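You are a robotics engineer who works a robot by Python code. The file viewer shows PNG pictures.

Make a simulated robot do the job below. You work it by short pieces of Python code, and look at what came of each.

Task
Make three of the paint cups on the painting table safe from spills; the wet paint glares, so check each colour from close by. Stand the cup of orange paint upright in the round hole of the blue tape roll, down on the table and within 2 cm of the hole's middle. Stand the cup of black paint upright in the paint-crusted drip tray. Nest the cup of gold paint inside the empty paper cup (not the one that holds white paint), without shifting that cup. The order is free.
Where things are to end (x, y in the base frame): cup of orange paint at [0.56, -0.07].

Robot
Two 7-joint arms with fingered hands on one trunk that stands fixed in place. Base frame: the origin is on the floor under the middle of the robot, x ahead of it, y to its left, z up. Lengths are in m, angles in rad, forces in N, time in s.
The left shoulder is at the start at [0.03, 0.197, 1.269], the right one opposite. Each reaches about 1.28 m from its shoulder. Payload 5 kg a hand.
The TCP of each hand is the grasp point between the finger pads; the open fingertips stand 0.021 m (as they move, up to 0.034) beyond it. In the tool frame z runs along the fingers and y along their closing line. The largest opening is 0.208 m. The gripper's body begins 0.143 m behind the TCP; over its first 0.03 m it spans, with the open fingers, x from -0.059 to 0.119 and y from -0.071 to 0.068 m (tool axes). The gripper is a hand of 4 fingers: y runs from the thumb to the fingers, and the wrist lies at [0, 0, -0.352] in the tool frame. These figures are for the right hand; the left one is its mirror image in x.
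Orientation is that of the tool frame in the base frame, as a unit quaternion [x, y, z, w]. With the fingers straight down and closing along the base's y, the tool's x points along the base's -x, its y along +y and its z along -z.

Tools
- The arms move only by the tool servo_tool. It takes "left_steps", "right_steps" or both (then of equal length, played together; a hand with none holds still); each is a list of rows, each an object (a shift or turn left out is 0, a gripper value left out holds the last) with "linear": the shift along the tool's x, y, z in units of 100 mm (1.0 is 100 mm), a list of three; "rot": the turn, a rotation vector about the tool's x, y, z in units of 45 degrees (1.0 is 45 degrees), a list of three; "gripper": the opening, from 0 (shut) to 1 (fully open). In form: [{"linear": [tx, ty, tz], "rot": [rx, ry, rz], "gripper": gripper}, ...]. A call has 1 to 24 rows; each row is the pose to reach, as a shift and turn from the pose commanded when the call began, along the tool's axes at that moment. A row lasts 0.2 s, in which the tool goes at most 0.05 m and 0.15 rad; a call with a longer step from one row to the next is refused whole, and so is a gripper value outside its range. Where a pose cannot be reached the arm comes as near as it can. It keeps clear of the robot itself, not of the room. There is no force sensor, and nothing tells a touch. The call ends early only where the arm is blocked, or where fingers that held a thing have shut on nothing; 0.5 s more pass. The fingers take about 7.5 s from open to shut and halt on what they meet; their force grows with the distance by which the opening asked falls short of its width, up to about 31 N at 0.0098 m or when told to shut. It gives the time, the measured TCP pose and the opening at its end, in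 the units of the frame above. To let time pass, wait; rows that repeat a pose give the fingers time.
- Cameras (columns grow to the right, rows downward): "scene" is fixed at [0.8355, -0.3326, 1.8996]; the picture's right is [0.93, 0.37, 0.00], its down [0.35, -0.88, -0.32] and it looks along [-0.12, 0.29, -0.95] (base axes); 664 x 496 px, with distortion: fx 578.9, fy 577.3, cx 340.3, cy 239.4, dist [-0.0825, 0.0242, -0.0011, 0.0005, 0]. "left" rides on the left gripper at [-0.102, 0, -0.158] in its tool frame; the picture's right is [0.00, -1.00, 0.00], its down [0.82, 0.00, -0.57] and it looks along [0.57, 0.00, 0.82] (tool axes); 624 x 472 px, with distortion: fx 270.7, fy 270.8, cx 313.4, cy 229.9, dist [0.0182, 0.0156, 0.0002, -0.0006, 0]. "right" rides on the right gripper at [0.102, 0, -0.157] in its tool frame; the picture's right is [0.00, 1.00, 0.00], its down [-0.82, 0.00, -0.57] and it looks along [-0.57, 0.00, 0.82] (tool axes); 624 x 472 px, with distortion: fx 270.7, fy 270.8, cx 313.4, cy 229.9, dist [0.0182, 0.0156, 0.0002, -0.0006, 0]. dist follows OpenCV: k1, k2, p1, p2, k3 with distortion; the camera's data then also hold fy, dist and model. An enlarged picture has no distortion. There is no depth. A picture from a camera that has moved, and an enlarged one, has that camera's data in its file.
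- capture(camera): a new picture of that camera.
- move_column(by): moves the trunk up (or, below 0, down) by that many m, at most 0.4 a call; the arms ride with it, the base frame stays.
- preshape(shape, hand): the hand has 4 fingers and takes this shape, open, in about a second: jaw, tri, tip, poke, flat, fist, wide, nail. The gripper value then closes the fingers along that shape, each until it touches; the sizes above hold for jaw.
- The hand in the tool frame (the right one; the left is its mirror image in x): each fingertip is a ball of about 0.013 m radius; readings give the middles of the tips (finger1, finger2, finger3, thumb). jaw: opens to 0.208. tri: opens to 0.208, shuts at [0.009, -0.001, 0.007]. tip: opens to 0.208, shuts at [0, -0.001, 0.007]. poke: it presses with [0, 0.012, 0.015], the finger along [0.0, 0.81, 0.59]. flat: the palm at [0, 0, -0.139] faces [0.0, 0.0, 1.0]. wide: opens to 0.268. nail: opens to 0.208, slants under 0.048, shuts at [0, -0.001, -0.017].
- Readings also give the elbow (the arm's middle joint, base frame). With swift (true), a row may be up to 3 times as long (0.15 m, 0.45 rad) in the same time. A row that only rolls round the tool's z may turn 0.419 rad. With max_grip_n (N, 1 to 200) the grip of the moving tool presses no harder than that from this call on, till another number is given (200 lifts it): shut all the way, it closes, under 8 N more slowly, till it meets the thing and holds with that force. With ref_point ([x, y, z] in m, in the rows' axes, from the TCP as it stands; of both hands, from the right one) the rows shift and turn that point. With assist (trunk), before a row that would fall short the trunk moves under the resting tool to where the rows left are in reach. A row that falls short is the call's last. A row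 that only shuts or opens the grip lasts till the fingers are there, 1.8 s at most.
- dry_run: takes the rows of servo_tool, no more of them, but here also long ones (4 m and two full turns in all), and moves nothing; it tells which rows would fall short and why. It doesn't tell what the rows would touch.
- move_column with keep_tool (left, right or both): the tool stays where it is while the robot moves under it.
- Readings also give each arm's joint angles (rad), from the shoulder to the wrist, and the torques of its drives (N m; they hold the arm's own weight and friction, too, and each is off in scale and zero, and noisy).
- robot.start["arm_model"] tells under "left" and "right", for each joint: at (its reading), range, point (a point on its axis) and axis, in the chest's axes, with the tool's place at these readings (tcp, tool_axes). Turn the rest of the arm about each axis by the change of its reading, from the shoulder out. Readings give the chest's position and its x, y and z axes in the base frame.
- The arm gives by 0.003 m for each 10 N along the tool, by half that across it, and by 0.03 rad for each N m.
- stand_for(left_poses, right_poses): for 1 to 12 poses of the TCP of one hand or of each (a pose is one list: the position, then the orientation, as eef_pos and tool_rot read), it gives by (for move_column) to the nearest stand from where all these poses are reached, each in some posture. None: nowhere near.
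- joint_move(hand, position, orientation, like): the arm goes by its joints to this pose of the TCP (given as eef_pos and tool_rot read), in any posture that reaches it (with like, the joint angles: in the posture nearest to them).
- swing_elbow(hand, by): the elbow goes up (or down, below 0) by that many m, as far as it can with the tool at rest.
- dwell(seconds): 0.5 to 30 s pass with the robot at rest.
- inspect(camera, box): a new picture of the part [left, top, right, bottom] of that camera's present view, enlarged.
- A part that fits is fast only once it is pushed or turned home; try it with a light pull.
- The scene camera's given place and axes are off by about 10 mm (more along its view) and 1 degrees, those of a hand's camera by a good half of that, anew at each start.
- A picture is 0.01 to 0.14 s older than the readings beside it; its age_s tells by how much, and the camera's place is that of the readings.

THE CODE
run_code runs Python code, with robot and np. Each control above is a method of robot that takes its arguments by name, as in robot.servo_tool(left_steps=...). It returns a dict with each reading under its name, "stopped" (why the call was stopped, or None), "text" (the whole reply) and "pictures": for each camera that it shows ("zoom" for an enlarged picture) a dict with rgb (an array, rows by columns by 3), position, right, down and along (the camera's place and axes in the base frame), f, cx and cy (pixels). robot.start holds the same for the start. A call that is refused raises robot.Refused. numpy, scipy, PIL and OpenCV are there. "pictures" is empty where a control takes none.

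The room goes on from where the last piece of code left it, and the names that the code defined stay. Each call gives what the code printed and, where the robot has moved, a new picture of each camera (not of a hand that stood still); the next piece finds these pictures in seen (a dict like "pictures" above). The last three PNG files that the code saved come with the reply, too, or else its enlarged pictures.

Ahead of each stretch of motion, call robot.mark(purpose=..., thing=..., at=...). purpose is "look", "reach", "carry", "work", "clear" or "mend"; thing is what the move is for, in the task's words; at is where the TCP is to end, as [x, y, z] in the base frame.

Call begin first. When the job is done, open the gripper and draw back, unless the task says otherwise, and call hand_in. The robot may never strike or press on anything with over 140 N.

Request:
begin()

```text
The code runs in /workdir/runs/start0.
t: 0.0
left_eef_pos: [0.6355, 0.1501, 1.1205]
left_tool_rot: [0.0, 1.0, 0.0, 0.0]
left_grip_width: 0.2078
left_shape: jaw
left_fingertips: [[-0.037, 0.1172, 0.0078], [-0.0008, 0.1163, 0.0079], [0.0373, 0.1166, 0.0076], [0.0, -0.1208, 0.0058]]
left_joint angles: [-0.527, 0.461, -0.435, 1.81, -0.194, 0.96, 1.815]
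left_joint torques: [-13.76, -33.42, 5.7, -17.35, 0.54, 0.43, 0.16]
left_elbow: [0.2529, 0.2335, 1.694]
right_eef_pos: [0.5344, -0.3769, 1.1199]
right_tool_rot: [0.0, 1.0, 0.0, -0.001]
right_grip_width: 0.2078
right_shape: jaw
right_fingertips: [[0.0368, 0.1161, 0.009], [-0.0001, 0.1159, 0.0083], [-0.0377, 0.1158, 0.0084], [0.0004, -0.119, 0.0062]]
right_joint angles: [0.126, 0.159, -0.07, 2.004, -0.412, 0.949, -1.531]
right_joint torques: [-9.23, -27.66, 9.67, -17.01, -0.17, 0.1, 0.12]
right_elbow: [0.1464, -0.3725, 1.7016]
trunk travel left (down, up): [-0.121, 0.369]
chest position: [0.0044, -0.0004, 1.2678]
chest axes: [[1.0, 0.0, -0.0033], [0.0, 1.0, 0.0008], [0.0033, -0.0008, 1.0]]
at 0 s; pictures: scene, right, left
```

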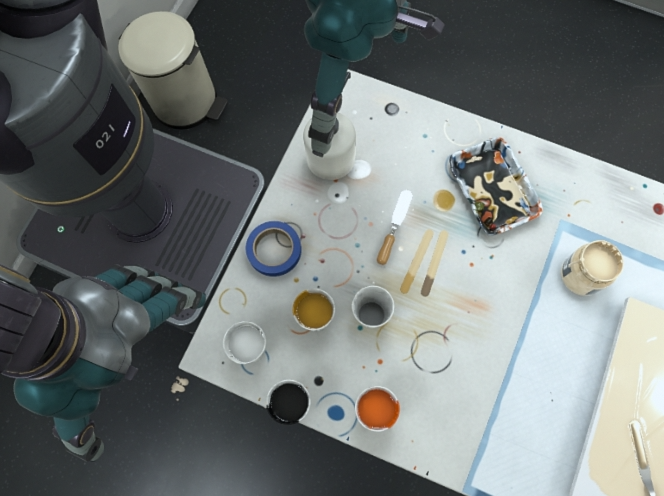

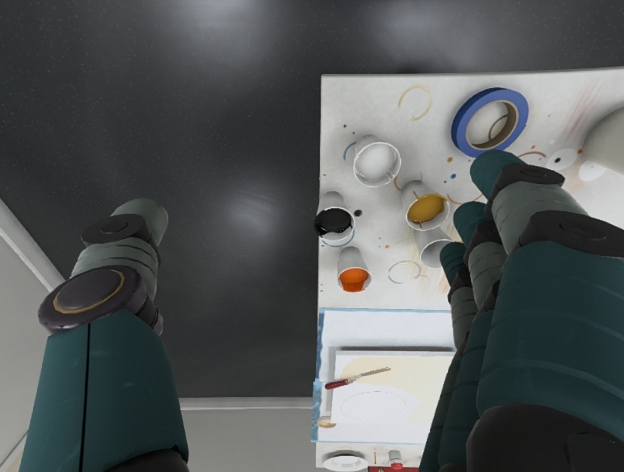

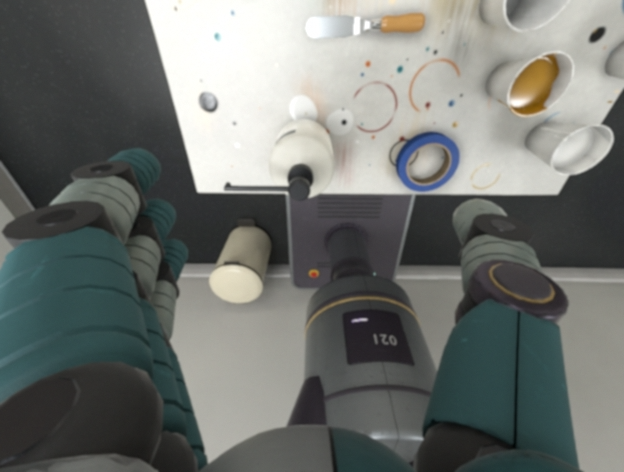

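```python
import json
s=robot.start
print(s.keys())
for k,p in s['pictures'].items():
    print(k,{a:(np.round(b,4).tolist() if a not in('rgb','model') else None) for a,b in p.items()})
print(json.dumps(s['arm_model']))
z=robot.inspect(camera='scene',box=[200,200,440,440])
print(z['text'])
z2=robot.inspect(camera='scene',box=[420,110,580,260])
z3=robot.inspect(camera='right',box=[300,70,540,310])
print({a:(b if a!='rgb' else b.shape) for a,b in z['pictures']['zoom'].items()})
```

```text
dict_keys(['stopped', 'text', 't', 'left_eef_pos', 'left_tool_rot', 'left_grip_width', 'left_shape', 'left_fingertips', 'left_joint angles', 'left_joint torques', 'left_elbow', 'right_eef_pos', 'right_tool_rot', 'right_grip_width', 'right_shape', 'right_fingertips', 'right_joint angles', 'right_joint torques', 'right_elbow', 'trunk travel left (down, up)', 'chest position', 'chest axes', 'pictures', 'arm_model'])
scene {'position': [0.8355, -0.3326, 1.8996], 'right': [0.9277, 0.3734, 0.0], 'down': [0.3544, -0.8803, -0.3153], 'along': [-0.1177, 0.2925, -0.949], 'f': 578.9, 'cx': 340.3, 'cy': 239.4, 'fy': 577.3, 'dist': [-0.0825, 0.0242, -0.0011, 0.0005, 0.0], 'model': None, 'age_s': 0.09, 'rgb': None}
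right {'position': [0.4328, -0.3753, 1.2779], 'right': [0.0055, 1.0, 0.0011], 'down': [0.8202, -0.0051, 0.5719], 'along': [0.5719, -0.0022, -0.8202], 'f': 270.7, 'cx': 313.4, 'cy': 229.9, 'fy': 270.8, 'dist': [0.0182, 0.0156, 0.0002, -0.0006, 0.0], 'model': None, 'age_s': 0.109, 'rgb': None}
left {'position': [0.7377, 0.1502, 1.2769], 'right': [0.0044, -1.0, -0.0006], 'down': [-0.8214, -0.004, 0.5703], 'along': [-0.5703, -0.002, -0.8215], 'f': 270.7, 'cx': 313.4, 'cy': 229.9, 'fy': 270.8, 'dist': [0.0182, 0.0156, 0.0002, -0.0006, 0.0], 'model': None, 'age_s': 0.099, 'rgb': None}
{"left": {"at": [-0.52709, 0.46094, -0.43494, 1.80956, -0.19426, 0.96063, 1.81479], "range": [[-2.25147, 2.25147], [-1.46608, 2.05949], [-2.56563, 2.56563], [0.03491, 2.56563], [-2.86234, 2.86234], [-2.00713, 2.00713], [-3.00197, 3.00197]], "point": [[0.0264, 0.1367, -0.1655], [0.0258, 0.1978, 0.0017], [0.0805, 0.2119, 0.1336], [0.2477, 0.2368, 0.4259], [0.3859, 0.211, 0.3805], [0.6258, 0.1515, 0.21], [0.6263, 0.1514, 0.14]], "axis": [[-0.0031, 0.3436, 0.9391], [0.504, 0.8116, -0.2953], [-0.3813, -0.0977, -0.9193], [0.1305, 0.9788, -0.1581], [-0.799, 0.1983, 0.5677], [0.2414, 0.9704, 0.0009], [-0.0065, 0.0007, 1.0]], "slides": [false, false, false, false, false, false, false], "tcp": [0.6281, 0.1512, -0.1421], "tool_axes": [[-1.0, -0.0001, -0.0065], [-0.0001, 1.0, -0.0007], [0.0065, -0.0007, -1.0]]}, "right": {"at": [0.12636, 0.15848, -0.07051, 2.00311, -0.4119, 0.94928, -1.52996], "range": [[-2.25147, 2.25147], [-1.46608, 2.05949], [-2.56563, 2.56563], [0.03491, 2.56563], [-2.86234, 2.86234], [-2.00713, 2.00713], [-3.00197, 3.00197]], "point": [[0.0264, -0.135, -0.1653], [0.0258, -0.1959, 0.002], [0.0478, -0.2471, 0.1342], [0.141, -0.372, 0.4337], [0.2797, -0.3837, 0.3843], [0.5246, -0.3738, 0.2108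], [0.525, -0.3739, 0.1408]], "axis": [[0.0031, 0.3422, -0.9396], [0.1249, 0.9321, 0.3399], [0.1535, -0.3566, 0.9216], [0.1937, 0.9254, 0.3258], [0.8155, 0.0328, -0.5778], [-0.0409, 0.9992, -0.001], [0.0055, -0.0007, -1.0]], "slides": [false, false, false, false, false, false, false], "tcp": [0.5266, -0.3741, -0.1413], "tool_axes": [[-1.0, -0.0001, -0.0055], [-0.0001, 1.0, -0.0007], [0.0055, -0.0007, -1.0]]}}
2.04 times; it has an f, cx and cy of its own
{'position': array([ 0.8355, -0.3326,  1.8996]), 'right': array([0.9277, 0.3734, 0.    ]), 'down': array([ 0.3544, -0.8803, -0.3153]), 'along': array([-0.1177,  0.2925, -0.949 ]), 'f': 1181.1, 'cx': 374.4, 'cy': 80.7, 'age_s': 0.09, 'rgb': (498, 664, 3)}
at 0 s; pictures: 002_zoom.png, 003_zoom.png, 004_zoom.png
```

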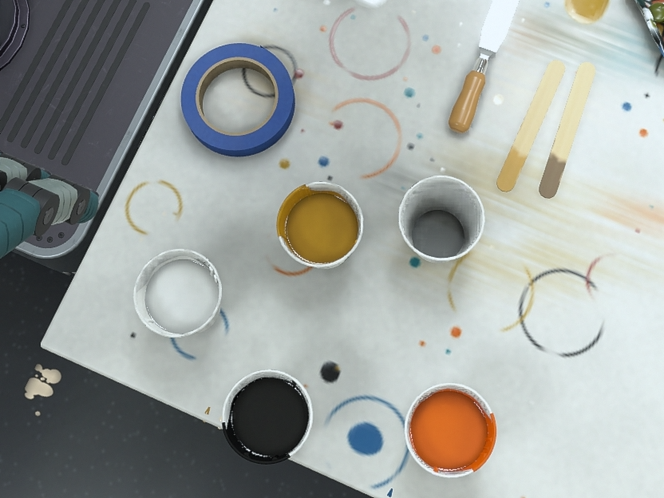

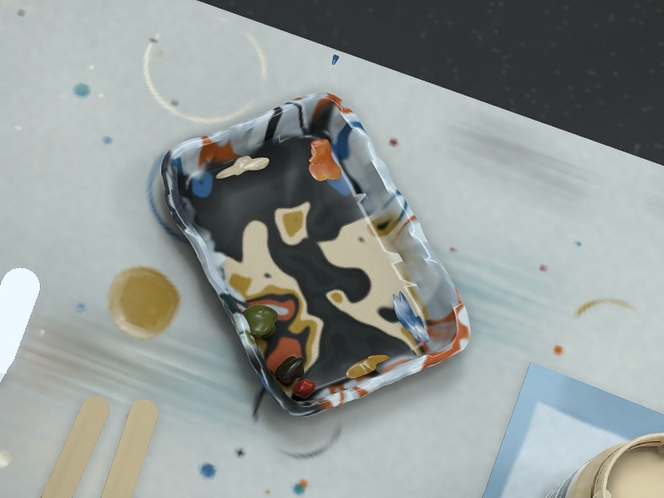

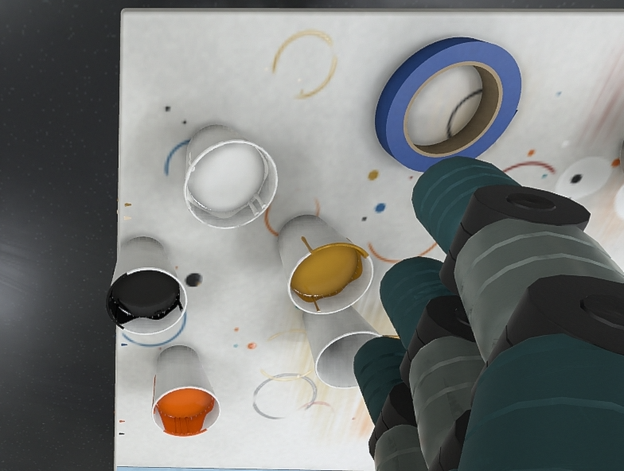

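```python
import cv2
from PIL import Image
from scipy.spatial.transform import Rotation as R
def ray(p,u,v):
    if 'dist' in p and p['dist'] is not None:
        K=np.array([[p['f'],0,p['cx']],[0,p.get('fy',p['f']),p['cy']],[0,0,1]])
        x,y=cv2.undistortPoints(np.array([[[u,v]]],float),K,np.array(p['dist'],float))[0,0]
    else:
        x=(u-p['cx'])/p['f'];y=(v-p['cy'])/p['f']
    d=x*np.array(p['right'])+y*np.array(p['down'])+np.array(p['along'])
    return np.array(p['position']),d/np.linalg.norm(d)
def proj(p,P):
    P=np.atleast_2d(P)-np.array(p['position'])
    c=np.stack([P@np.array(p['right']),P@np.array(p['down']),P@np.array(p['along'])],1)
    K=np.array([[p['f'],0,p['cx']],[0,p.get('fy',p['f']),p['cy']],[0,0,1]])
    d=np.array(p['dist'],float) if 'dist' in p else np.zeros(5)
    return cv2.projectPoints(c,np.zeros(3),np.zeros(3),K,d)[0][:,0]
def onz(p,u,v,z):
    o,d=ray(p,u,v);return o+d*(z-o[2])/d[2]
def tri(obs):
    A=np.zeros((3,3));b=np.zeros(3);rs=[ray(*o) for o in obs]
    for o,d in rs:
        M=np.eye(3)-np.outer(d,d);A+=M;b+=M@o
    P=np.linalg.solve(A,b)
    return P,[float(np.linalg.norm(np.cross(P-o,d))) for o,d in rs]
def zoom(c,box): return robot.inspect(camera=c,box=box)['pictures']['zoom']
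S0=s['pictures']['scene'];R0=s['pictures']['right'];L0=s['pictures']['left']
ZS=z['pictures']['zoom'];ZT=z2['pictures']['zoom'];ZR=z3['pictures']['zoom']
ZL=zoom('left',[380,0,624,210])
ZL2=zoom('left',[170,0,450,210])
ZS2=zoom('scene',[270,60,470,260])
```

```text
at 0 s; pictures: 005_zoom.png, 006_zoom.png, 007_zoom.png
```

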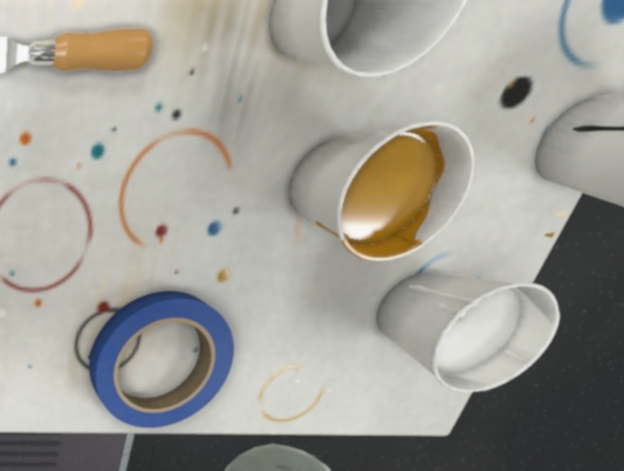

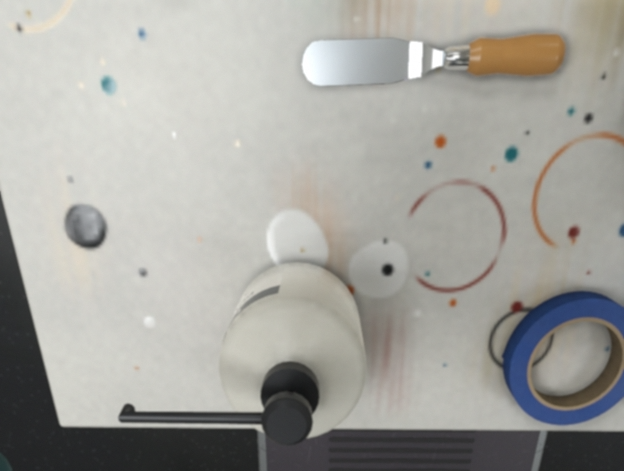

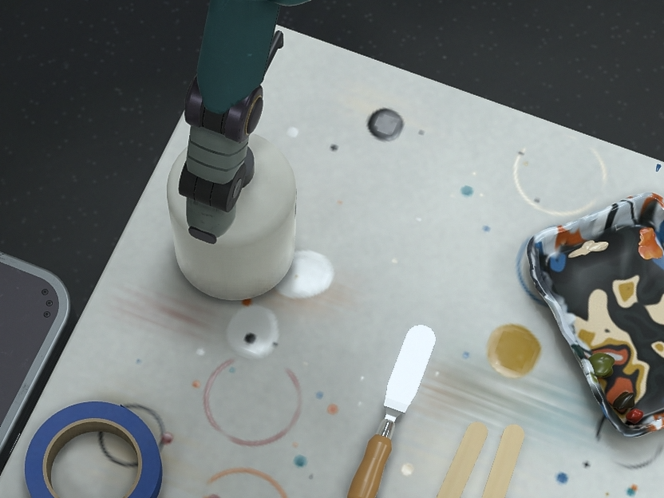

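```python
pts={'corner':[(ZS,41,346),(ZR,121,10),(ZL,449,435)],
'blk':[(ZS,330,371),(ZR,194,280),(ZL,516,92)],
'blue':[(ZS,323,161),(ZR,380,208),(ZL,214,228)],
'gold':[(ZS,284,163),(ZR,373,175),(ZL,223,275)],
'teal':[(ZS,409,92),(ZL,97,151)],
'red':[(ZS,337,124),(ZL,161,231)],
'bw':[(ZS2,249,338),(ZR,576,178),(ZL2,387,269)],
'gray':[(ZS2,385,124),(ZL2,86,226)],
'teal2':[(ZS2,467,190),(ZL2,108,85)],
}
for k,o in pts.items():
    P,e=tri(o);print(k,P.round(4),np.round(e,4))
    if len(o)==3:
        for a,b in((0,1),(0,2),(1,2)):
            P,e=tri([o[a],o[b]]);print('    ',a,b,P.round(4),np.round(e,4))
```

```text
corner [ 0.4856 -0.3531  0.7628] [0.0173 0.0098 0.0109]
     0 1 [ 0.4855 -0.3527  0.707 ] [0.0077 0.0077]
     0 2 [ 0.4938 -0.3419  0.7784] [0.0117 0.0117]
     1 2 [ 0.4772 -0.3597  0.7636] [0.0043 0.0043]
blk [ 0.7492 -0.2705  0.7595] [0.0152 0.0055 0.014 ]
     0 1 [ 0.7623 -0.2669  0.7365] [0.0048 0.0048]
     0 2 [ 0.7493 -0.265   0.7675] [0.014 0.014]
     1 2 [ 0.7401 -0.2745  0.7638] [0.006 0.006]
blue [ 0.6635 -0.0855  0.7619] [0.0164 0.0055 0.0148]
     0 1 [ 0.6749 -0.0732  0.7307] [0.0014 0.0014]
     0 2 [ 0.6661 -0.0813  0.7781] [0.0145 0.0145]
     1 2 [ 0.6544 -0.0909  0.7655] [0.0062 0.0062]
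gold [ 0.6286 -0.1022  0.7622] [0.0163 0.0062 0.0141]
     0 1 [ 0.6384 -0.0896  0.7276] [0.0017 0.0017]
     0 2 [ 0.6326 -0.0972  0.7804] [0.0137 0.0137]
     1 2 [ 0.6198 -0.1078  0.7653] [0.0058 0.0058]
teal [0.7166 0.015  0.7778] [0.0162 0.0162]
red [ 0.6645 -0.0418  0.7806] [0.0147 0.0147]
bw [0.6337 0.0996 0.7638] [0.0181 0.0053 0.0152]
     0 1 [0.6435 0.121  0.731 ] [0.0024 0.0024]
     0 2 [0.6411 0.0971 0.7961] [0.0147 0.0147]
     1 2 [0.6241 0.0931 0.7678] [0.0052 0.0052]
gray [0.6834 0.2913 0.8658] [0.0164 0.0164]
teal2 [0.7591 0.2941 0.7871] [0.0203 0.0203]
at 0 s; pictures: none, as the robot has not moved
```

```python
ZA=zoom('scene',[255,360,415,440])
ZB=zoom('right',[300,180,420,300])
ZC=zoom('scene',[285,270,405,345])
```

```text
at 0 s; pictures: 008_zoom.png, 009_zoom.png, 010_zoom.png
```

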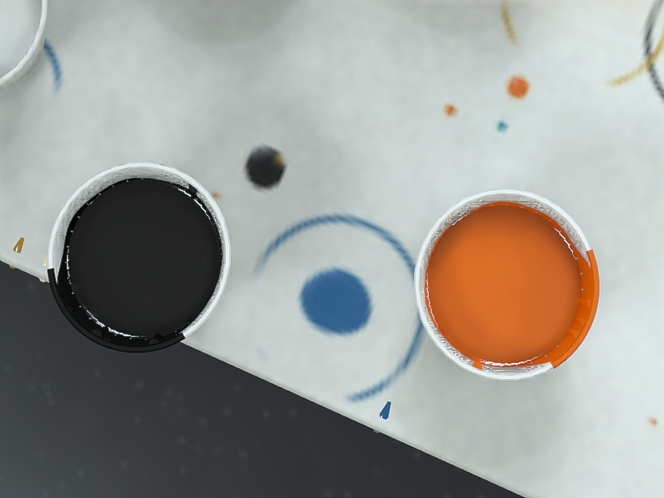

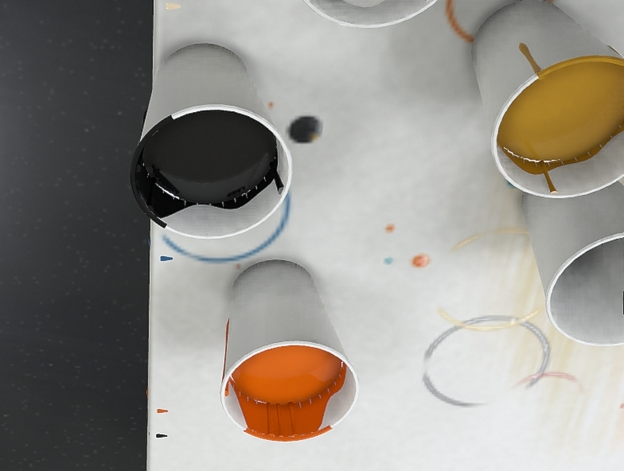

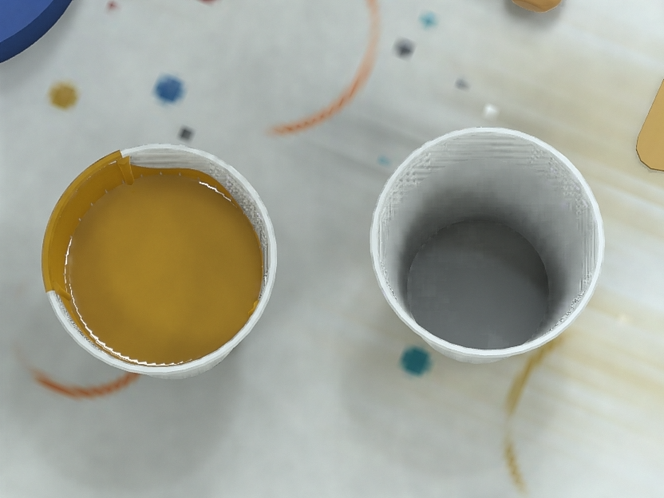

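```python
from scipy.optimize import least_squares
for p in (S0,ZS,ZT,ZS2,ZA,ZC): p['cam']='scene'
for p in (R0,ZR,ZB): p['cam']='right'
for p in (L0,ZL,ZL2): p['cam']='left'
CAL={c:np.zeros(6) for c in('scene','right','left')}
def cor(p,cal=None):
    d=(cal or CAL)[p['cam']]
    M=np.stack([p['right'],p['down'],p['along']],1).astype(float)
    U,_,Vt=np.linalg.svd(M);M=U@Vt
    q={k:v for k,v in p.items()}
    q['position']=np.array(p['position'])+M@d[:3]
    M=M@R.from_rotvec(d[3:]).as_matrix()
    q['right'],q['down'],q['along']=M.T
    return q
pts['blk']=[(ZA,265,166),(ZB,305,129),(ZL,516,92)]
pts['o1']=[(ZA,517,87),(ZB,420,261)]
pts['o2']=[(ZA,450,110),(ZB,389,228)]
pts['t3']=[(ZA,502,126),(ZB,388,261)]
pts['o3']=[(ZA,216,195),(ZB,270,105),(ZL,532,120)]
pts['blue']=[(ZC,168,89),(ZR,380,208),(ZL,214,228)]
pts['gold']=[(ZC,63,95),(ZR,373,175),(ZL,223,275)]
pts['k2']=[(ZC,186,133),(ZR,363,219),(ZL,236,210)]
pts['k3']=[(ZS,133,335),(ZR,167,108)]
pts['k4']=[(ZS2,334,147),(ZL2,143,272)]
pts['corner2']=[(ZS2,277,27),(ZL2,61,427)]
del pts['corner2']
rim={'black':[(ZA,140,162),(ZA,231,255),(ZA,47,262),(ZA,140,353),(ZB,215,104),(ZB,292,165),(ZB,130,178),(ZB,205,239)],
'orange':[(ZA,505,189),(ZA,599,285),(ZA,414,283),(ZA,507,380),(ZB,290,341),(ZB,358,388),(ZB,221,393),(ZB,288,442)],
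'gold':[(ZC,160,144),(ZC,277,255),(ZC,42,258),(ZC,160,374),(ZL,432,123),(ZL,473,163),(ZL,339,220),(ZL,378,260),(ZR,340,242),(ZR,373,270),(ZR,288,287),(ZR,322,314)],
'empty':[(ZC,485,127),(ZC,604,242),(ZC,370,240),(ZC,488,357),(ZL,370,75),(ZL,321,15),(ZB,546,300),(ZB,605,345)],
'white':[(ZL,527,283),(ZL,559,315),(ZL,434,362),(ZL,468,391),(ZS,178,249),(ZS,222,292),(ZS,134,293),(ZS,178,337),(ZR,235,139),(ZR,278,178),(ZR,184,188),(ZR,225,229)]}
bot={'black':[(ZB,205,43),(ZL,536,160)],'orange':[(ZB,273,259)],'gold':[(ZR,300,215),(ZL,290,188)],'white':[(ZR,208,125),(ZL,378,318)],'empty':[(ZL,270,22)]}
def circ_res(q,u,v,c,r,z):
    P=onz(q,u,v,z);d=P[:2]-c;Q=np.r_[c+r*d/np.linalg.norm(d),z]
    o,dd=ray(q,u,v)
    t=np.array([-d[1],d[0],0]);n=np.cross(Q-o,t);n/=np.linalg.norm(n)
    return float(n@dd)
SIG={'scene':0.0008,'right':0.0015,'left':0.002}
def solve(verbose=True):
    pk=list(pts);ck=list(rim)
    x0=np.r_[np.zeros(18),0.765,0.11,0.04,0.028]
    x0=np.r_[x0,np.concatenate([onz(*pts[k][0],0.765)[:2] for k in pk]),np.concatenate([np.mean([onz(*o,0.875)[:2] for o in rim[k]],0) for k in ck])]
    def f(x):
        cal={'scene':x[:6],'right':x[6:12],'left':x[12:18]};zt,h,rr,rb=x[18:22]
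        cache={}
        def C(p):
            if id(p) not in cache: cache[id(p)]=cor(p,cal)
            return cache[id(p)]
        r=list(x[:3]/np.array([.007,.007,.012]))+list(x[3:6]/.012)+list(x[6:9]/.004)+list(x[9:12]/.007)+list(x[12:15]/.004)+list(x[15:18]/.007)
        i=22
        for k in pk:
            P=np.r_[x[i:i+2],zt];i+=2
            for p,u,v in pts[k]:
                e=(proj(C(p),P)[0]-[u,v])/p['f']/SIG[p['cam']];r+=list(e)
        for k in ck:
            c=x[i:i+2];i+=2
            for p,u,v in rim[k]: r.append(circ_res(C(p),u,v,c,rr,zt+h)/SIG[p['cam']])
            for p,u,v in bot.get(k,[]): r.append(circ_res(C(p),u,v,c,rb,zt)/SIG[p['cam']])
        return np.array(r)
    o=least_squares(f,x0,x_scale=0.01,loss='soft_l1',f_scale=2)
    x=o.x;sd=np.sqrt(np.diag(np.linalg.inv(o.jac.T@o.jac)))
    CAL.update({'scene':x[:6],'right':x[6:12],'left':x[12:18]})
    i=22+2*len(pk);cups={k:x[i+2*j:i+2*j+2] for j,k in enumerate(ck)}
    if verbose:
        for k in CAL: print(k,CAL[k].round(4))
        print('zt,h,rr,rb',x[18:22].round(4),sd[18:22].round(4),'rms',np.sqrt(np.mean(o.fun**2)),np.abs(o.fun).max())
        for j,k in enumerate(ck): print(k,cups[k].round(4),sd[i+2*j:i+2*j+2].round(4))
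    return x[18:22],cups,{k:x[22+2*j:24+2*j] for j,k in enumerate(pk)}
(ZT_,H,RR,RB),cups,PP=solve()
def circle(c,r,z,n=72):
    a=np.linspace(0,2*np.pi,n);return np.stack([c[0]+r*np.cos(a),c[1]+r*np.sin(a),np.full(n,z)],1)
def overlay(p,curves,name=None,col=(255,0,0)):
    im=np.ascontiguousarray(p['rgb']).copy();q=cor(p)
    for cv in curves:
        uv=proj(q,cv)
        cv2.polylines(im,[np.round(np.clip(uv,-1e4,1e4)*16).astype(np.int32)],False,col,1,cv2.LINE_AA,4)
    if name: Image.fromarray(im).save(name)
    return im
ZD=zoom('scene',[235,210,315,285]);ZD['cam']='scene'
ZE=zoom('right',[440,80,540,165]);ZE['cam']='right'
ZF=zoom('left',[385,125,470,200]);ZF['cam']='left'
```

```text
scene [-0.0025  0.      0.0013 -0.0021 -0.0205 -0.0096]
right [ 0.0016 -0.0047  0.0013 -0.0007  0.0016 -0.0044]
left [ 0.0013 -0.0007 -0.006   0.0091 -0.0044 -0.0003]
zt,h,rr,rb [0.7593 0.0875 0.039  0.0262] [0.0065 0.0012 0.0004 0.0006] rms 0.4662218482213501 1.9123770723383045
black [ 0.7153 -0.3346] [0.0036 0.0036]
orange [ 0.8636 -0.2841] [0.0042 0.0035]
gold [ 0.6898 -0.1642] [0.0035 0.0031]
empty [ 0.7888 -0.1165] [0.0038 0.0031]
white [ 0.5983 -0.2694] [0.0035 0.0033]
at 0 s; pictures: 011_zoom.png, 012_zoom.png, 013_zoom.png
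```

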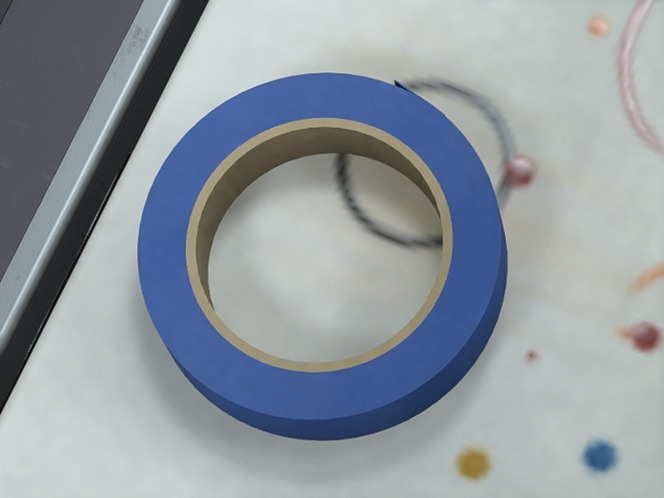

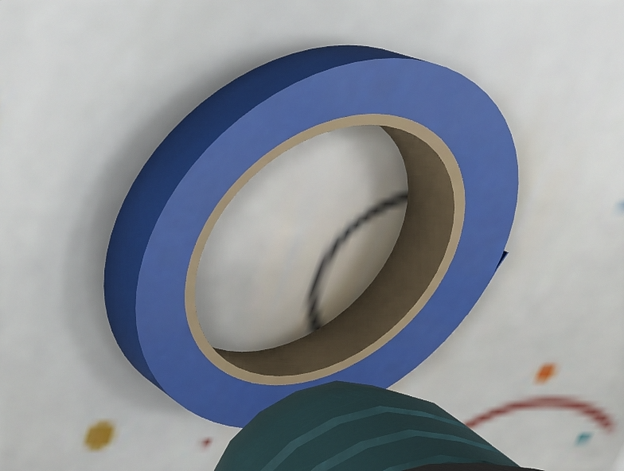

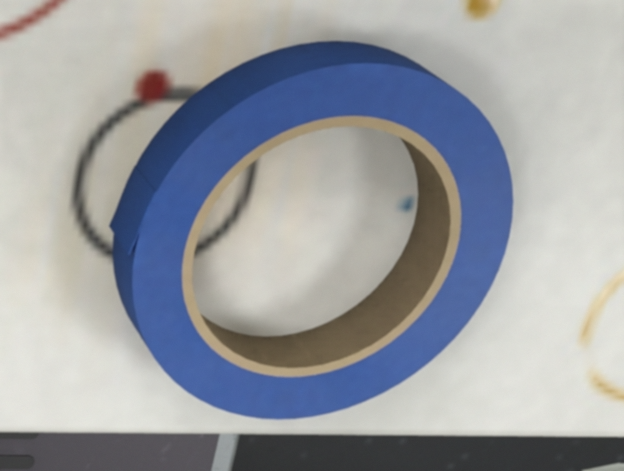

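```python
tin=[(ZD,325,126),(ZD,443,240),(ZD,196,250),(ZD,315,363),(ZE,375,125),(ZE,454,200),(ZE,196,300),(ZE,275,376),(ZF,355,127),(ZF,449,215),(ZF,193,272),(ZF,290,367)]
tout=[(ZD,328,72),(ZD,137,255),(ZD,315,420),(ZE,400,58),(ZE,518,180),(ZE,136,320),(ZF,365,63),(ZF,513,200),(ZF,280,418)]
tbi=[(ZD,335,153),(ZD,208,275),(ZE,408,190),(ZE,235,351),(ZF,418,195),(ZF,265,336)]
tbo=[(ZD,325,440),(ZE,345,45),(ZE,104,285),(ZF,335,41)]
def fit_tape():
    def f(x):
        c=x[:2];ri,ro,h=x[2:]
        return [circ_res(cor(p),u,v,c,r,zz)/SIG[p['cam']] for L,r,zz in((tin,ri,ZT_+h),(tout,ro,ZT_+h),(tbi,ri,ZT_),(tbo,ro,ZT_)) for p,u,v in L]
    o=least_squares(f,[.56,-.07,.038,.055,.025],x_scale=.01);print('tape',o.x.round(4),np.abs(o.fun).max());return o.x
tape=fit_tape()
def topdown(p,z,x0=.42,x1=1.12,y0=-.42,y1=.42,res=.001):
    xs=np.arange(x1,x0,-res);ys=np.arange(y1,y0,-res)
    X,Y=np.meshgrid(xs,ys,indexing='ij')
    uv=proj(cor(p),np.stack([X.ravel(),Y.ravel(),np.full(X.size,z)],1)).reshape(*X.shape,2).astype(np.float32)
    im=cv2.remap(p['rgb'],uv[...,0],uv[...,1],cv2.INTER_CUBIC)
    for x in np.arange(np.ceil(x0*20)/20,x1,.05):
        r=int(round((x1-x)/res));cv2.line(im,(0,r),(12,r),(255,0,0),1);cv2.putText(im,'%.2f'%x,(14,r+4),0,.4,(255,0,0))
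    for y in np.arange(np.ceil(y0*20)/20,y1,.05):
        r=int(round((y1-y)/res));cv2.line(im,(r,0),(r,12),(255,0,0),1);cv2.putText(im,'%.2f'%y,(r-15,24),0,.4,(255,0,0))
    return im
Image.fromarray(topdown(S0,ZT_)).save('top.png')
ZG=zoom('scene',[440,132,550,242]);ZG['cam']='scene'
Image.fromarray(ZG['rgb']).save('tray.png')
print('pump',tri([(cor(L0),299,187),(cor(S0),326,125)]))
```

```text
tape [ 0.5538 -0.0679  0.0379  0.0555  0.0259] 0.6833594998961271
pump (array([0.5703806 , 0.16980399, 0.90764574]), [0.004954738582353872, 0.004954738582353797])
at 0 s; pictures: top.png, tray.png
```

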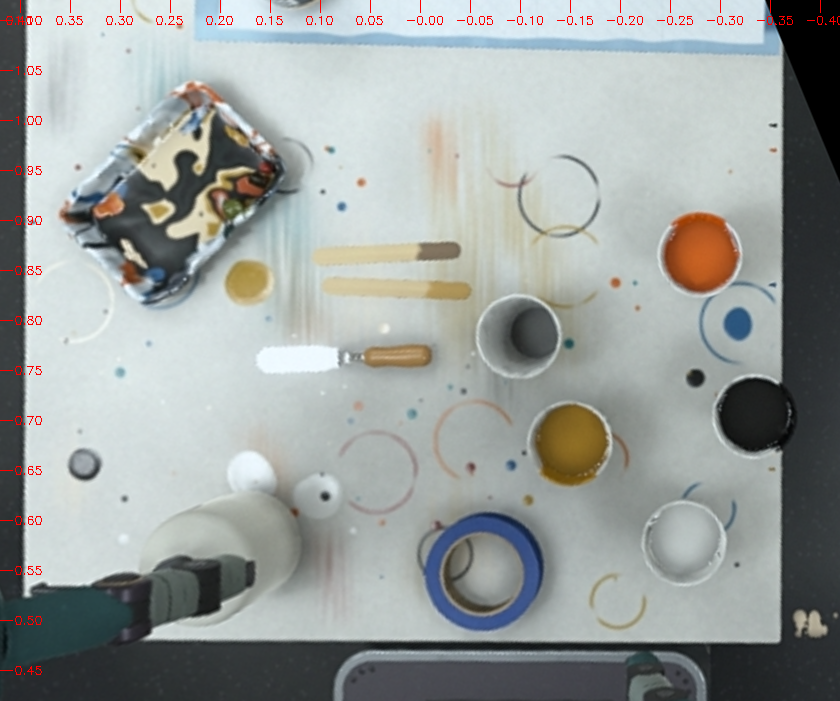

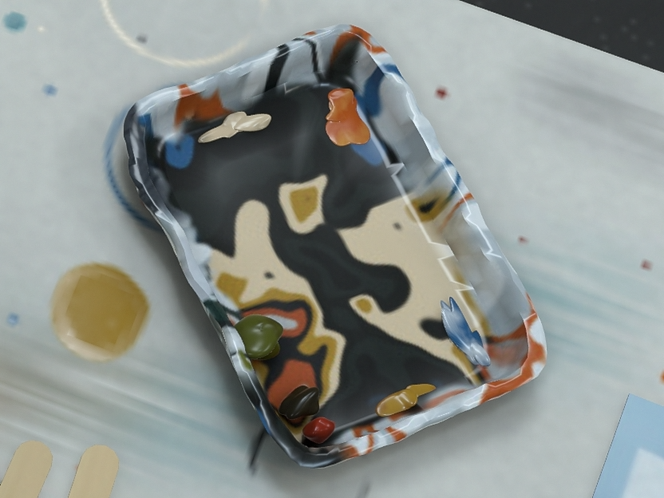

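```python
RD=R.from_quat([0,1,0,0])
def ori(yaw): return R.from_euler('z',yaw,degrees=True)*RD
CMD={h:[np.array(s[h+'_eef_pos']),RD] for h in('left','right')}
LAST=s
def tips_world(r,h):
    return np.array(r[h+'_eef_pos'])+R.from_quat(r[h+'_tool_rot']).apply(np.array(r[h+'_fingertips']))
def ball_outline(p,c,rad=.013):
    o=cor(p)['position'];d=c-o;L=np.linalg.norm(d);d/=L
    a=np.cross(d,[0.3,0.5,.8]);a/=np.linalg.norm(a);b=np.cross(d,a);t=np.linspace(0,2*np.pi,48)
    rr=rad*L/np.sqrt(L*L-rad*rad)
    return c+rr*(np.outer(np.cos(t),a)+np.outer(np.sin(t),b))
Zf=zoom('right',[420,135,600,290]);Zf['cam']='right'
Zt=zoom('right',[70,175,210,280]);Zt['cam']='right'
T=tips_world(s,'right')
overlay(Zf,[ball_outline(Zf,c) for c in T[:3]],'f.png');overlay(Zt,[ball_outline(Zt,T[3])],'t.png')
def rows(h,poses):
    p0,r0=CMD[h];out=[]
    for p,r,g in poses:
        row={'linear':(r0.inv().apply(np.array(p)-p0)*10).tolist(),'rot':((r0.inv()*r).as_rotvec()/(np.pi/4)).tolist()}
        if g is not None: row['gripper']=float(g)
        out.append(row)
    return out
o=cups['orange']
print(robot.dry_run(right_steps=rows('right',[([o[0],o[1],.93],ori(0),None),([o[0],o[1],.85],ori(0),None),([o[0],o[1],.98],ori(0),None),([.554,-.068,.95],ori(25),None),([.554,-.068,.85],ori(25),None),([.554,-.068,.92],ori(25),None),([.69,-.164,.92],ori(25),None),([.69,-.164,.85],ori(25),None),([.789,-.117,.97],ori(25),None)]))['text'])
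for yaw in(0,-30,-60,30,60,90):
    print(yaw,robot.stand_for(left_poses=[[.715,-.335,.85,*ori(yaw).as_quat()],[.715,-.335,.98,*ori(yaw).as_quat()]])['text'],'|',robot.stand_for(left_poses=[[.925,.235,.85,*ori(yaw).as_quat()],[.925,.235,.95,*ori(yaw).as_quat()]])['text'])
print(robot.stand_for(right_poses=[[.925,.235,.85,*ori(30).as_quat()]])['text'])
```

```text
every row is in reach
right fingertips at the last pose, as now bent (base frame): [[0.705, -0.026, 0.963], [0.738, -0.01, 0.963], [0.772, 0.006, 0.963], [0.838, -0.223, 0.966]]
0 by: 0.0 | by: None
-30 by: 0.0 | by: None
-60 by: 0.0 | by: None
30 by: 0.0 | by: None
60 by: 0.0 | by: None
90 by: 0.0 | by: None
by: None
at 0 s; pictures: scene, f.png, t.png
```

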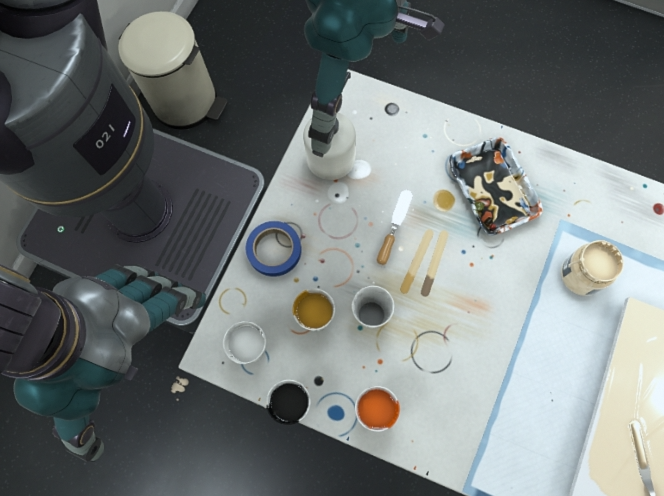

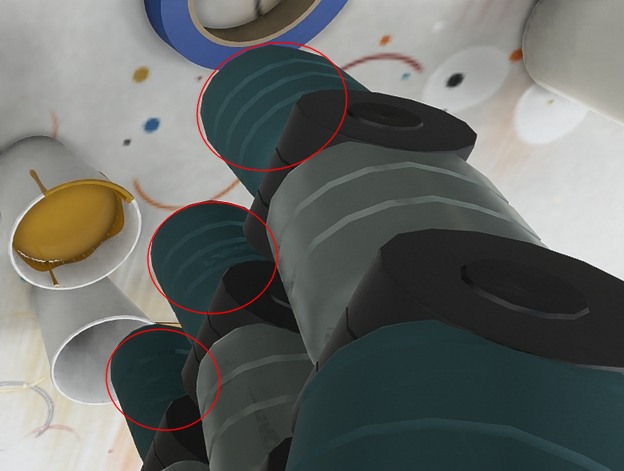

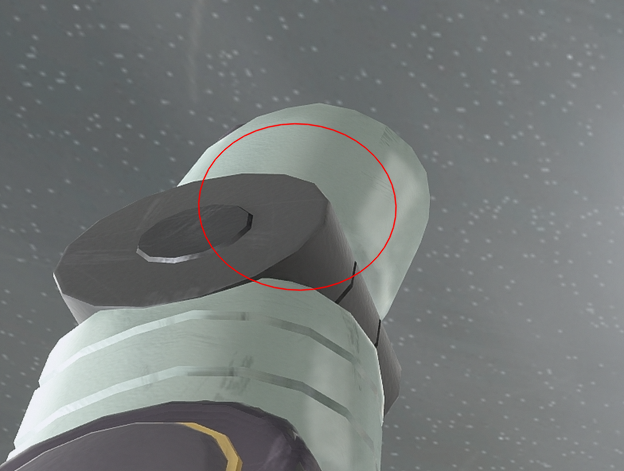

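```python
for zz in(0.78,0.79,0.80):
    C=np.array([onz(cor(ZG),u,v,zz) for u,v in((115,108),(362,15),(556,368),(296,475))]);print(zz,C[:,:2].round(3).tolist(),C.mean(0).round(4),np.linalg.norm(C-np.roll(C,1,0),axis=1).round(3))
C=np.array([onz(cor(ZG),u,v,0.763) for u,v in((160,145),(335,75),(488,378),(305,448))]);print('floor',C[:,:2].round(3).tolist(),C.mean(0).round(4))
AM=s['arm_model']
def fk(h,q,r=None):
    r=r or LAST
    m=AM[h];Rt=np.eye(3);t=np.zeros(3);P=[]
    for i in range(7):
        a=np.array(m['axis'][i]);a/=np.linalg.norm(a);p=np.array(m['point'][i])
        P.append(Rt@p+t)
        Ri=R.from_rotvec(a*(q[i]-m['at'][i])).as_matrix()
        t=t+Rt@(p-Ri@p);Rt=Rt@Ri
    Cx=np.array(r['chest axes']).T;c=np.array(r['chest position'])
    return c+Cx@(Rt@np.array(m['tcp'])+t),Cx@Rt@np.array(m['tool_axes']).T,[c+Cx@p for p in P]
for h in('left','right'):
    p,M,P=fk(h,s[h+'_joint angles']);print(h,p.round(3),np.round(P,3).tolist())
for x in(.86,.88,.89,.90,.91,.92):
    print(x,[robot.stand_for(left_poses=[[x,.225,zz,*ori(0).as_quat()]])['text'] for zz in(.85,.92)])
def lean(yaw,t,az):
    ax=np.array([np.sin(np.radians(az)),-np.cos(np.radians(az)),0])
    return R.from_rotvec(ax*np.radians(t))*ori(yaw)
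print(lean(0,15,0).apply([0,0,1]))
for t in(5,10,15,20,25,30):
    print(t,robot.stand_for(left_poses=[[.925,.23,zz,*lean(0,t,0).as_quat()] for zz in(.85,.93)])['text'],robot.stand_for(right_poses=[[.925,.23,zz,*lean(25,t,25).as_quat()] for zz in(.85,.93)])['text'])
```

```text
0.78 [[0.811, 0.263], [0.904, 0.355], [1.042, 0.215], [0.948, 0.12]] [0.9264 0.2382 0.78  ] [0.199 0.131 0.197 0.134]
0.79 [[0.811, 0.258], [0.904, 0.349], [1.04, 0.21], [0.947, 0.116]] [0.9256 0.2331 0.79  ] [0.197 0.13  0.195 0.132]
0.8 [[0.811, 0.252], [0.903, 0.343], [1.038, 0.205], [0.946, 0.112]] [0.9247 0.228  0.8   ] [0.195 0.129 0.193 0.131]
floor [[0.837, 0.262], [0.903, 0.329], [1.018, 0.206], [0.95, 0.141]] [0.927  0.2345 0.763 ]
left [0.632 0.151 1.124] [[0.03, 0.136, 1.102], [0.03, 0.197, 1.27], [0.085, 0.211, 1.401], [0.254, 0.236, 1.693], [0.392, 0.21, 1.647], [0.631, 0.151, 1.476], [0.631, 0.151, 1.406]]
right [ 0.53  -0.374  1.124] [[0.03, -0.135, 1.102], [0.03, -0.196, 1.27], [0.053, -0.248, 1.402], [0.147, -0.373, 1.701], [0.286, -0.384, 1.651], [0.53, -0.374, 1.476], [0.53, -0.374, 1.406]]
0.86 ['by: 0.0', 'by: 0.0']
0.88 ['by: 0.0', 'by: 0.0']
0.89 ['by: 0.0', 'by: 0.0']
0.9 ['by: 0.0', 'by: 0.0']
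0.91 ['by: None', 'by: None']
0.92 ['by: None', 'by: None']
[ 0.25881905  0.         -0.96592583]
5 by: 0.0 by: None
10 by: 0.0 by: None
15 by: 0.0 by: None
20 by: 0.0 by: None
25 by: 0.0 by: None
30 by: 0.0 by: 0.2
at 0 s; pictures: scene
```

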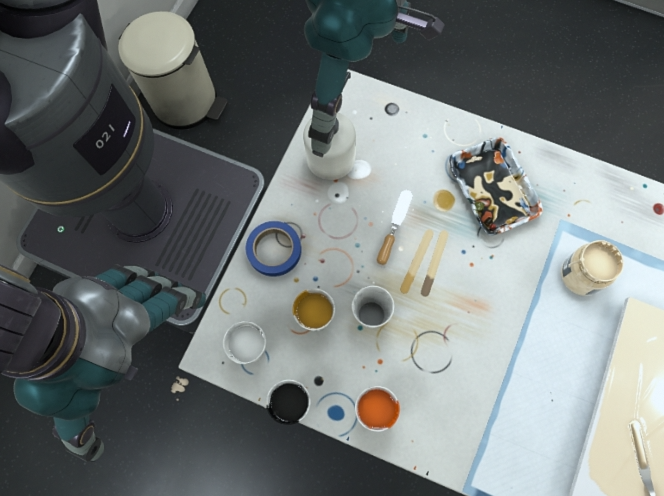

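```python
from scipy.spatial.transform import Slerp
def ease(n,ramp=0.3):
    t=np.linspace(0,1,2001);v=np.minimum(1,np.minimum(t,1-t)/ramp);v=0.5-0.5*np.cos(np.pi*v)
    c=np.cumsum(v);c/=c[-1];return np.interp(np.arange(1,n+1)/n,t,c)
def curve(way,rad=0.05):
    way=[np.array(w,float) for w in way];out=[way[0]]
    rads=rad if hasattr(rad,'__len__') else [rad]*len(way)
    for i in range(1,len(way)-1):
        a,b,c=way[i-1],way[i],way[i+1];la=np.linalg.norm(a-b);lc=np.linalg.norm(c-b)
        p=b+(a-b)*min(rads[i-1]/la,1 if i==1 else .5);q=b+(c-b)*min(rads[i-1]/lc,1 if i==len(way)-2 else .5)
        for t in np.linspace(0,1,25): out.append((1-t)**2*p+2*t*(1-t)*b+t*t*q)
    out.append(way[-1]);out=np.array(out)
    L=np.r_[0,np.cumsum(np.linalg.norm(np.diff(out,axis=0),axis=1)+1e-9)]
    return lambda u:np.array([np.interp(u*L[-1],L,out[:,k]) for k in range(3)])
def plan(h,way,r1=None,n=12,g=None,rad=0.05,ramp=0.3,rspan=(0,1),gfrom=0):
    p0,r0=CMD[h];r1=r0 if r1 is None else r1
    c=curve([p0]+list(way),rad);sl=Slerp([0,1],R.concatenate([r0,r1]))
    def w(u):
        if rspan==(0,1): return min(1,u)
        x=np.clip((u-rspan[0])/(rspan[1]-rspan[0]),0,1);return x*x*(3-2*x)
    return [(c(u),sl(w(u)),g if i>=gfrom else None) for i,u in enumerate(ease(n,ramp))]
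def report(r,hs):
    print('t',r['t'],'stopped',r['stopped'])
    for h in hs:
        e=(R.from_quat(r[h+'_tool_rot'])*CMD[h][1].inv()).as_rotvec()
        print(h,'pos',r[h+'_eef_pos'],'cmd',CMD[h][0].round(4),'rot err',e.round(4),'w',r[h+'_grip_width'])
        print('  tips',r[h+'_fingertips']);print('  q',r[h+'_joint angles'],'tau',r[h+'_joint torques'],'elbow',r[h+'_elbow'])
def go(left=None,right=None,**kw):
    global LAST
    a={}
    if left: a['left_steps']=rows('left',left)
    if right: a['right_steps']=rows('right',right)
    r=robot.servo_tool(**a,**kw);LAST=r
    for h,pl in(('left',left),('right',right)):
        if pl: CMD[h]=[np.array(pl[-1][0]),pl[-1][1]]
    report(r,[h for h,pl in(('left',left),('right',right)) if pl])
    if r['stopped']: print(r['text'])
    return r
def zoom(c,box):
    p=robot.inspect(camera=c,box=[int(b) for b in box])['pictures']['zoom'];p['cam']=c;return p
def cap(c):
    p=robot.capture(camera=c)['pictures'][c];p['cam']=c;return p
o=cups['orange']
robot.mark(purpose='reach',thing='cup of orange paint',at=[float(o[0]),float(o[1]),0.845])
r=go(right=plan('right',[[o[0],o[1],0.97],[o[0],o[1],0.915]],ori(0),n=17,g=0.55,rad=0.08))
print(r['text'])
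```

```text
t 4.4 stopped None
right pos [0.8624, -0.2814, 0.915] cmd [ 0.8636 -0.2841  0.915 ] rot err [0.002 0.002 0.   ] w 0.1134
  tips [[0.037, 0.0689, 0.009], [0.0007, 0.0688, 0.0081], [-0.0373, 0.0694, 0.0082], [-0.0002, -0.0714, 0.0064]]
  q [0.087, 1.011, -0.016, 1.087, -0.391, 1.042, -1.468] tau [-18.63, -55.14, 8.47, -17.48, -0.13, 0.09, 0.17] elbow [0.4568, -0.3068, 1.4601]
t: 4.4
left_eef_pos: [0.6352, 0.1494, 1.1192]
left_tool_rot: [0.0, 1.0, 0.001, -0.001]
left_grip_width: 0.2078
left_shape: jaw
left_fingertips: [[-0.037, 0.1172, 0.0078], [-0.0008, 0.1163, 0.0079], [0.0373, 0.1166, 0.0076], [0.0, -0.1208, 0.0058]]
left_joint angles: [-0.531, 0.457, -0.436, 1.813, -0.197, 0.96, 1.817]
left_joint torques: [-13.24, -32.17, 5.72, -17.94, 0.37, 0.4, 0.19]
left_elbow: [0.2525, 0.2376, 1.6949]
right_eef_pos: [0.8624, -0.2814, 0.915]
right_tool_rot: [0.0, 1.0, 0.001, -0.001]
right_grip_width: 0.1134
right_shape: jaw
right_fingertips: [[0.037, 0.0689, 0.009], [0.0007, 0.0688, 0.0081], [-0.0373, 0.0694, 0.0082], [-0.0002, -0.0714, 0.0064]]
right_joint angles: [0.087, 1.011, -0.016, 1.087, -0.391, 1.042, -1.468]
right_joint torques: [-18.63, -55.14, 8.47, -17.48, -0.13, 0.09, 0.17]
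right_elbow: [0.4568, -0.3068, 1.4601]
right joints allow a turn about the tool's z of: [5.061, -1.745]
trunk travel left (down, up): [-0.121, 0.369]
chest position: [0.0059, -0.0006, 1.2673]
chest axes: [[1.0, 0.0, -0.0045], [0.0, 1.0, 0.0004], [0.0045, -0.0004, 1.0]]
at 4 s; pictures: scene, right
```

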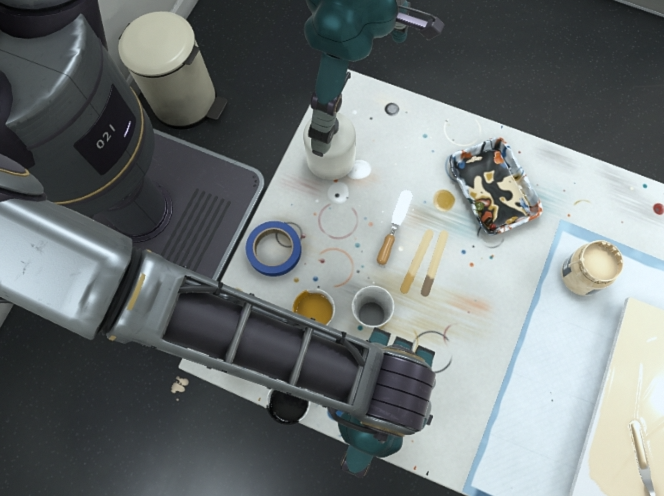

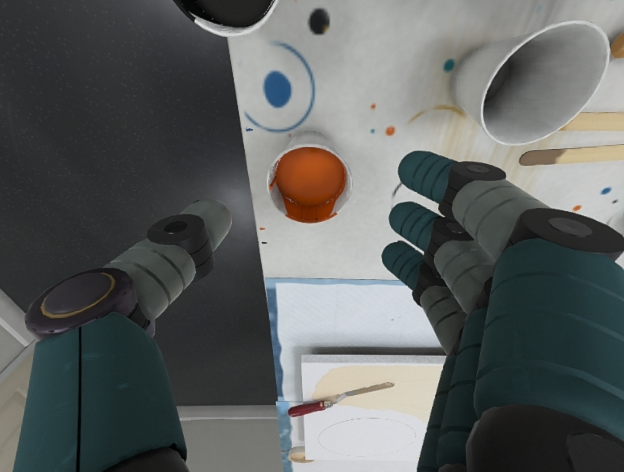

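```python
R1=cap('right')
Z1a=zoom('right',[235,120,395,240]);Z1b=zoom('right',[425,5,624,155]);Z1c=zoom('right',[170,0,410,150])
for p in(Z1a,Z1b,Z1c):
    print({k:proj(cor(p),np.r_[PP[k],ZT_])[0].round(0).tolist() for k in('blk','o1','o2','t3')})
```

```text
{'blk': [330.0, -392.0], 'o1': [607.0, 33.0], 'o2': [539.0, -64.0], 't3': [538.0, 33.0]}
{'blk': [-315.0, 29.0], 'o1': [-89.0, 375.0], 'o2': [-144.0, 296.0], 't3': [-145.0, 376.0]}
{'blk': [388.0, 73.0], 'o1': [574.0, 358.0], 'o2': [529.0, 293.0], 't3': [527.0, 358.0]}
at 4 s; pictures: 060_zoom.png, 061_zoom.png, 062_zoom.png
```

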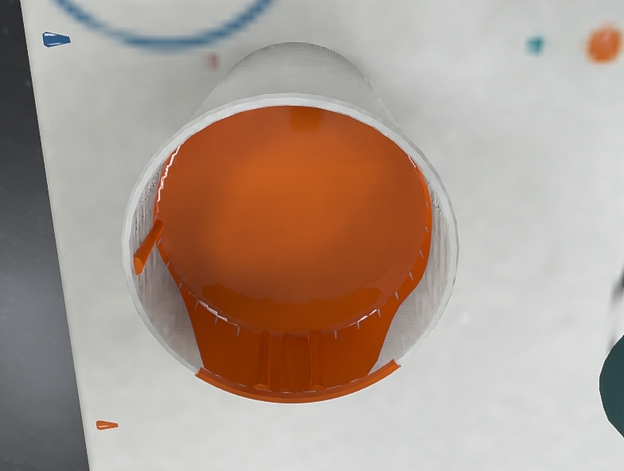

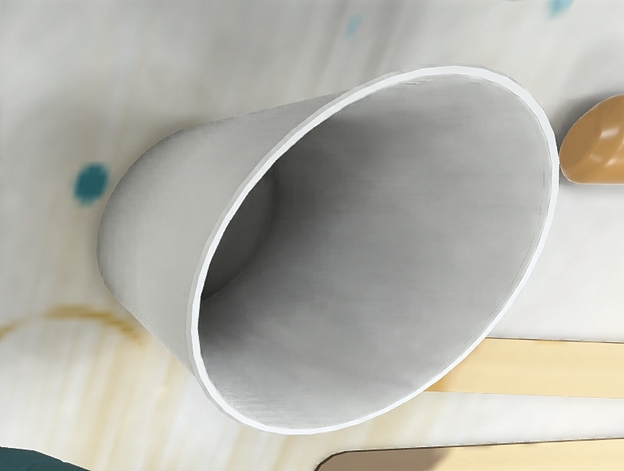

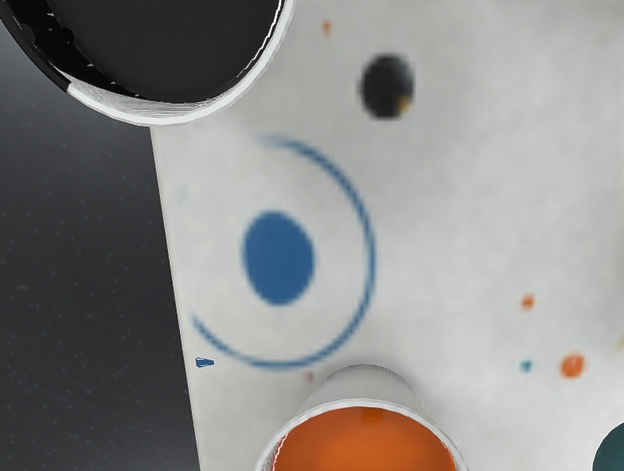

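```python
pts['blk'].append((Z1c,387,87));pts['o1'].append((Z1a,604,45));pts['o2'].append((Z1c,528,302));pts['t3'].append((Z1a,535,45));pts['o3'].append((Z1c,326,28))
pts['bluebig']=[(ZA,336,301),(Z1c,278,258)]
pts['teal4']=[(ZC,415,361),(Z1b,91,183)]
pts['bt']=[(ZA,386,410),(ZB,166,258),(Z1a,56,39)]
pts['ot']=[(ZB,162,411),(Z1a,106,425)]
rim['orange']+=[(Z1a,295,93),(Z1a,459,245),(Z1a,123,245),(Z1a,292,403),(Z1a,196,376),(Z1a,400,366)]
bot['orange']+=[(Z1a,297,42),(Z1a,240,63),(Z1a,350,61)]
rim['empty']+=[(Z1b,450,66),(Z1b,559,165),(Z1b,187,330),(Z1b,290,434),(Z1b,490,335),(Z1b,275,146)]
bot['empty']+=[(Z1b,97,250),(Z1b,130,167)]
rim['black']+=[(Z1c,160,125),(Z1c,68,91),(Z1c,270,60)]
FT=[(Zf,201,105,T[0]),(Zf,270,43,T[0]),(Zf,150,250,T[1]),(Zf,210,201,T[1]),(Zf,111,370,T[2]),(Zf,160,324,T[2])]
def solve(verbose=True):
    pk=list(pts);ck=list(rim)
    x0=np.r_[CAL['scene'],CAL['right'],CAL['left'],0.76,0.088,0.039,0.026]
    x0=np.r_[x0,np.concatenate([onz(cor(pts[k][0][0]),*pts[k][0][1:],0.76)[:2] for k in pk]),np.concatenate([np.mean([onz(cor(o[0]),*o[1:],0.848)[:2] for o in rim[k]],0) for k in ck])]
    def f(x):
        cal={'scene':x[:6],'right':x[6:12],'left':x[12:18]};zt,h,rr,rb=x[18:22]
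        cache={}
        def C(p):
            if id(p) not in cache: cache[id(p)]=cor(p,cal)
            return cache[id(p)]
        r=list(x[:3]/np.array([.007,.007,.012]))+list(x[3:6]/.012)+list(x[6:9]/.004)+list(x[9:12]/.007)+list(x[12:15]/.004)+list(x[15:18]/.007)
        i=22
        for k in pk:
            P=np.r_[x[i:i+2],zt];i+=2
            for p,u,v in pts[k]:
                e=(proj(C(p),P)[0]-[u,v])/p['f']/SIG[p['cam']];r+=list(e)
        for k in ck:
            c=x[i:i+2];i+=2
            for p,u,v in rim[k]: r.append(circ_res(C(p),u,v,c,rr,zt+h)/SIG[p['cam']])
            for p,u,v in bot.get(k,[]): r.append(circ_res(C(p),u,v,c,rb,zt)/SIG[p['cam']])
        for p,u,v,c in FT:
            o,d=ray(C(p),u,v);r.append((np.linalg.norm(np.cross(c-o,d))-.013)/.0015)
        return np.array(r)
    o=least_squares(f,x0,x_scale=0.01,loss='soft_l1',f_scale=2)
    x=o.x;sd=np.sqrt(np.diag(np.linalg.inv(o.jac.T@o.jac)))
    CAL.update({'scene':x[:6],'right':x[6:12],'left':x[12:18]})
    i=22+2*len(pk);cups={k:x[i+2*j:i+2*j+2] for j,k in enumerate(ck)}
    if verbose:
        for k in CAL: print(k,CAL[k].round(4))
        print('zt,h,rr,rb',x[18:22].round(4),sd[18:22].round(4),'rms',np.sqrt(np.mean(o.fun**2)),np.abs(o.fun).max())
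        for j,k in enumerate(ck): print(k,cups[k].round(4),sd[i+2*j:i+2*j+2].round(4))
    return x[18:22],cups,{k:x[22+2*j:24+2*j] for j,k in enumerate(pk)}
(ZT_,H,RR,RB),cups,PP=solve();tape=fit_tape()
def cupc(c,z0=None):
    z0=ZT_ if z0 is None else z0
    return [circle(c,RR,z0+H),circle(c,RB,z0)]
Z1d=zoom('right',[150,100,490,320])
T1=tips_world(r,'right')
overlay(Z1d,cupc(cups['orange'])+[ball_outline(Z1d,c) for c in T1],'a.png');overlay(Z1b,cupc(cups['empty']),'b.png');
```

```text
scene [-0.001  -0.0008 -0.006  -0.004  -0.019  -0.0104]
right [ 0.0007 -0.0048 -0.     -0.0041 -0.0013 -0.0048]
left [-0.0005 -0.0017 -0.0085  0.0119 -0.004  -0.0003]
zt,h,rr,rb [0.7564 0.0885 0.0394 0.0263] [0.0024 0.0007 0.0001 0.0003] rms 0.4847741155209817 2.1155879119699494
black [ 0.7187 -0.3368] [0.0015 0.0016]
orange [ 0.8685 -0.2857] [0.0015 0.0015]
gold [ 0.6929 -0.165 ] [0.0015 0.0016]
empty [ 0.7928 -0.1169] [0.0014 0.0016]
white [ 0.6006 -0.2709] [0.0015 0.0016]
tape [ 0.5561 -0.068   0.0382  0.056   0.0259] 0.5714961488278021
at 4 s; pictures: a.png, b.png
```

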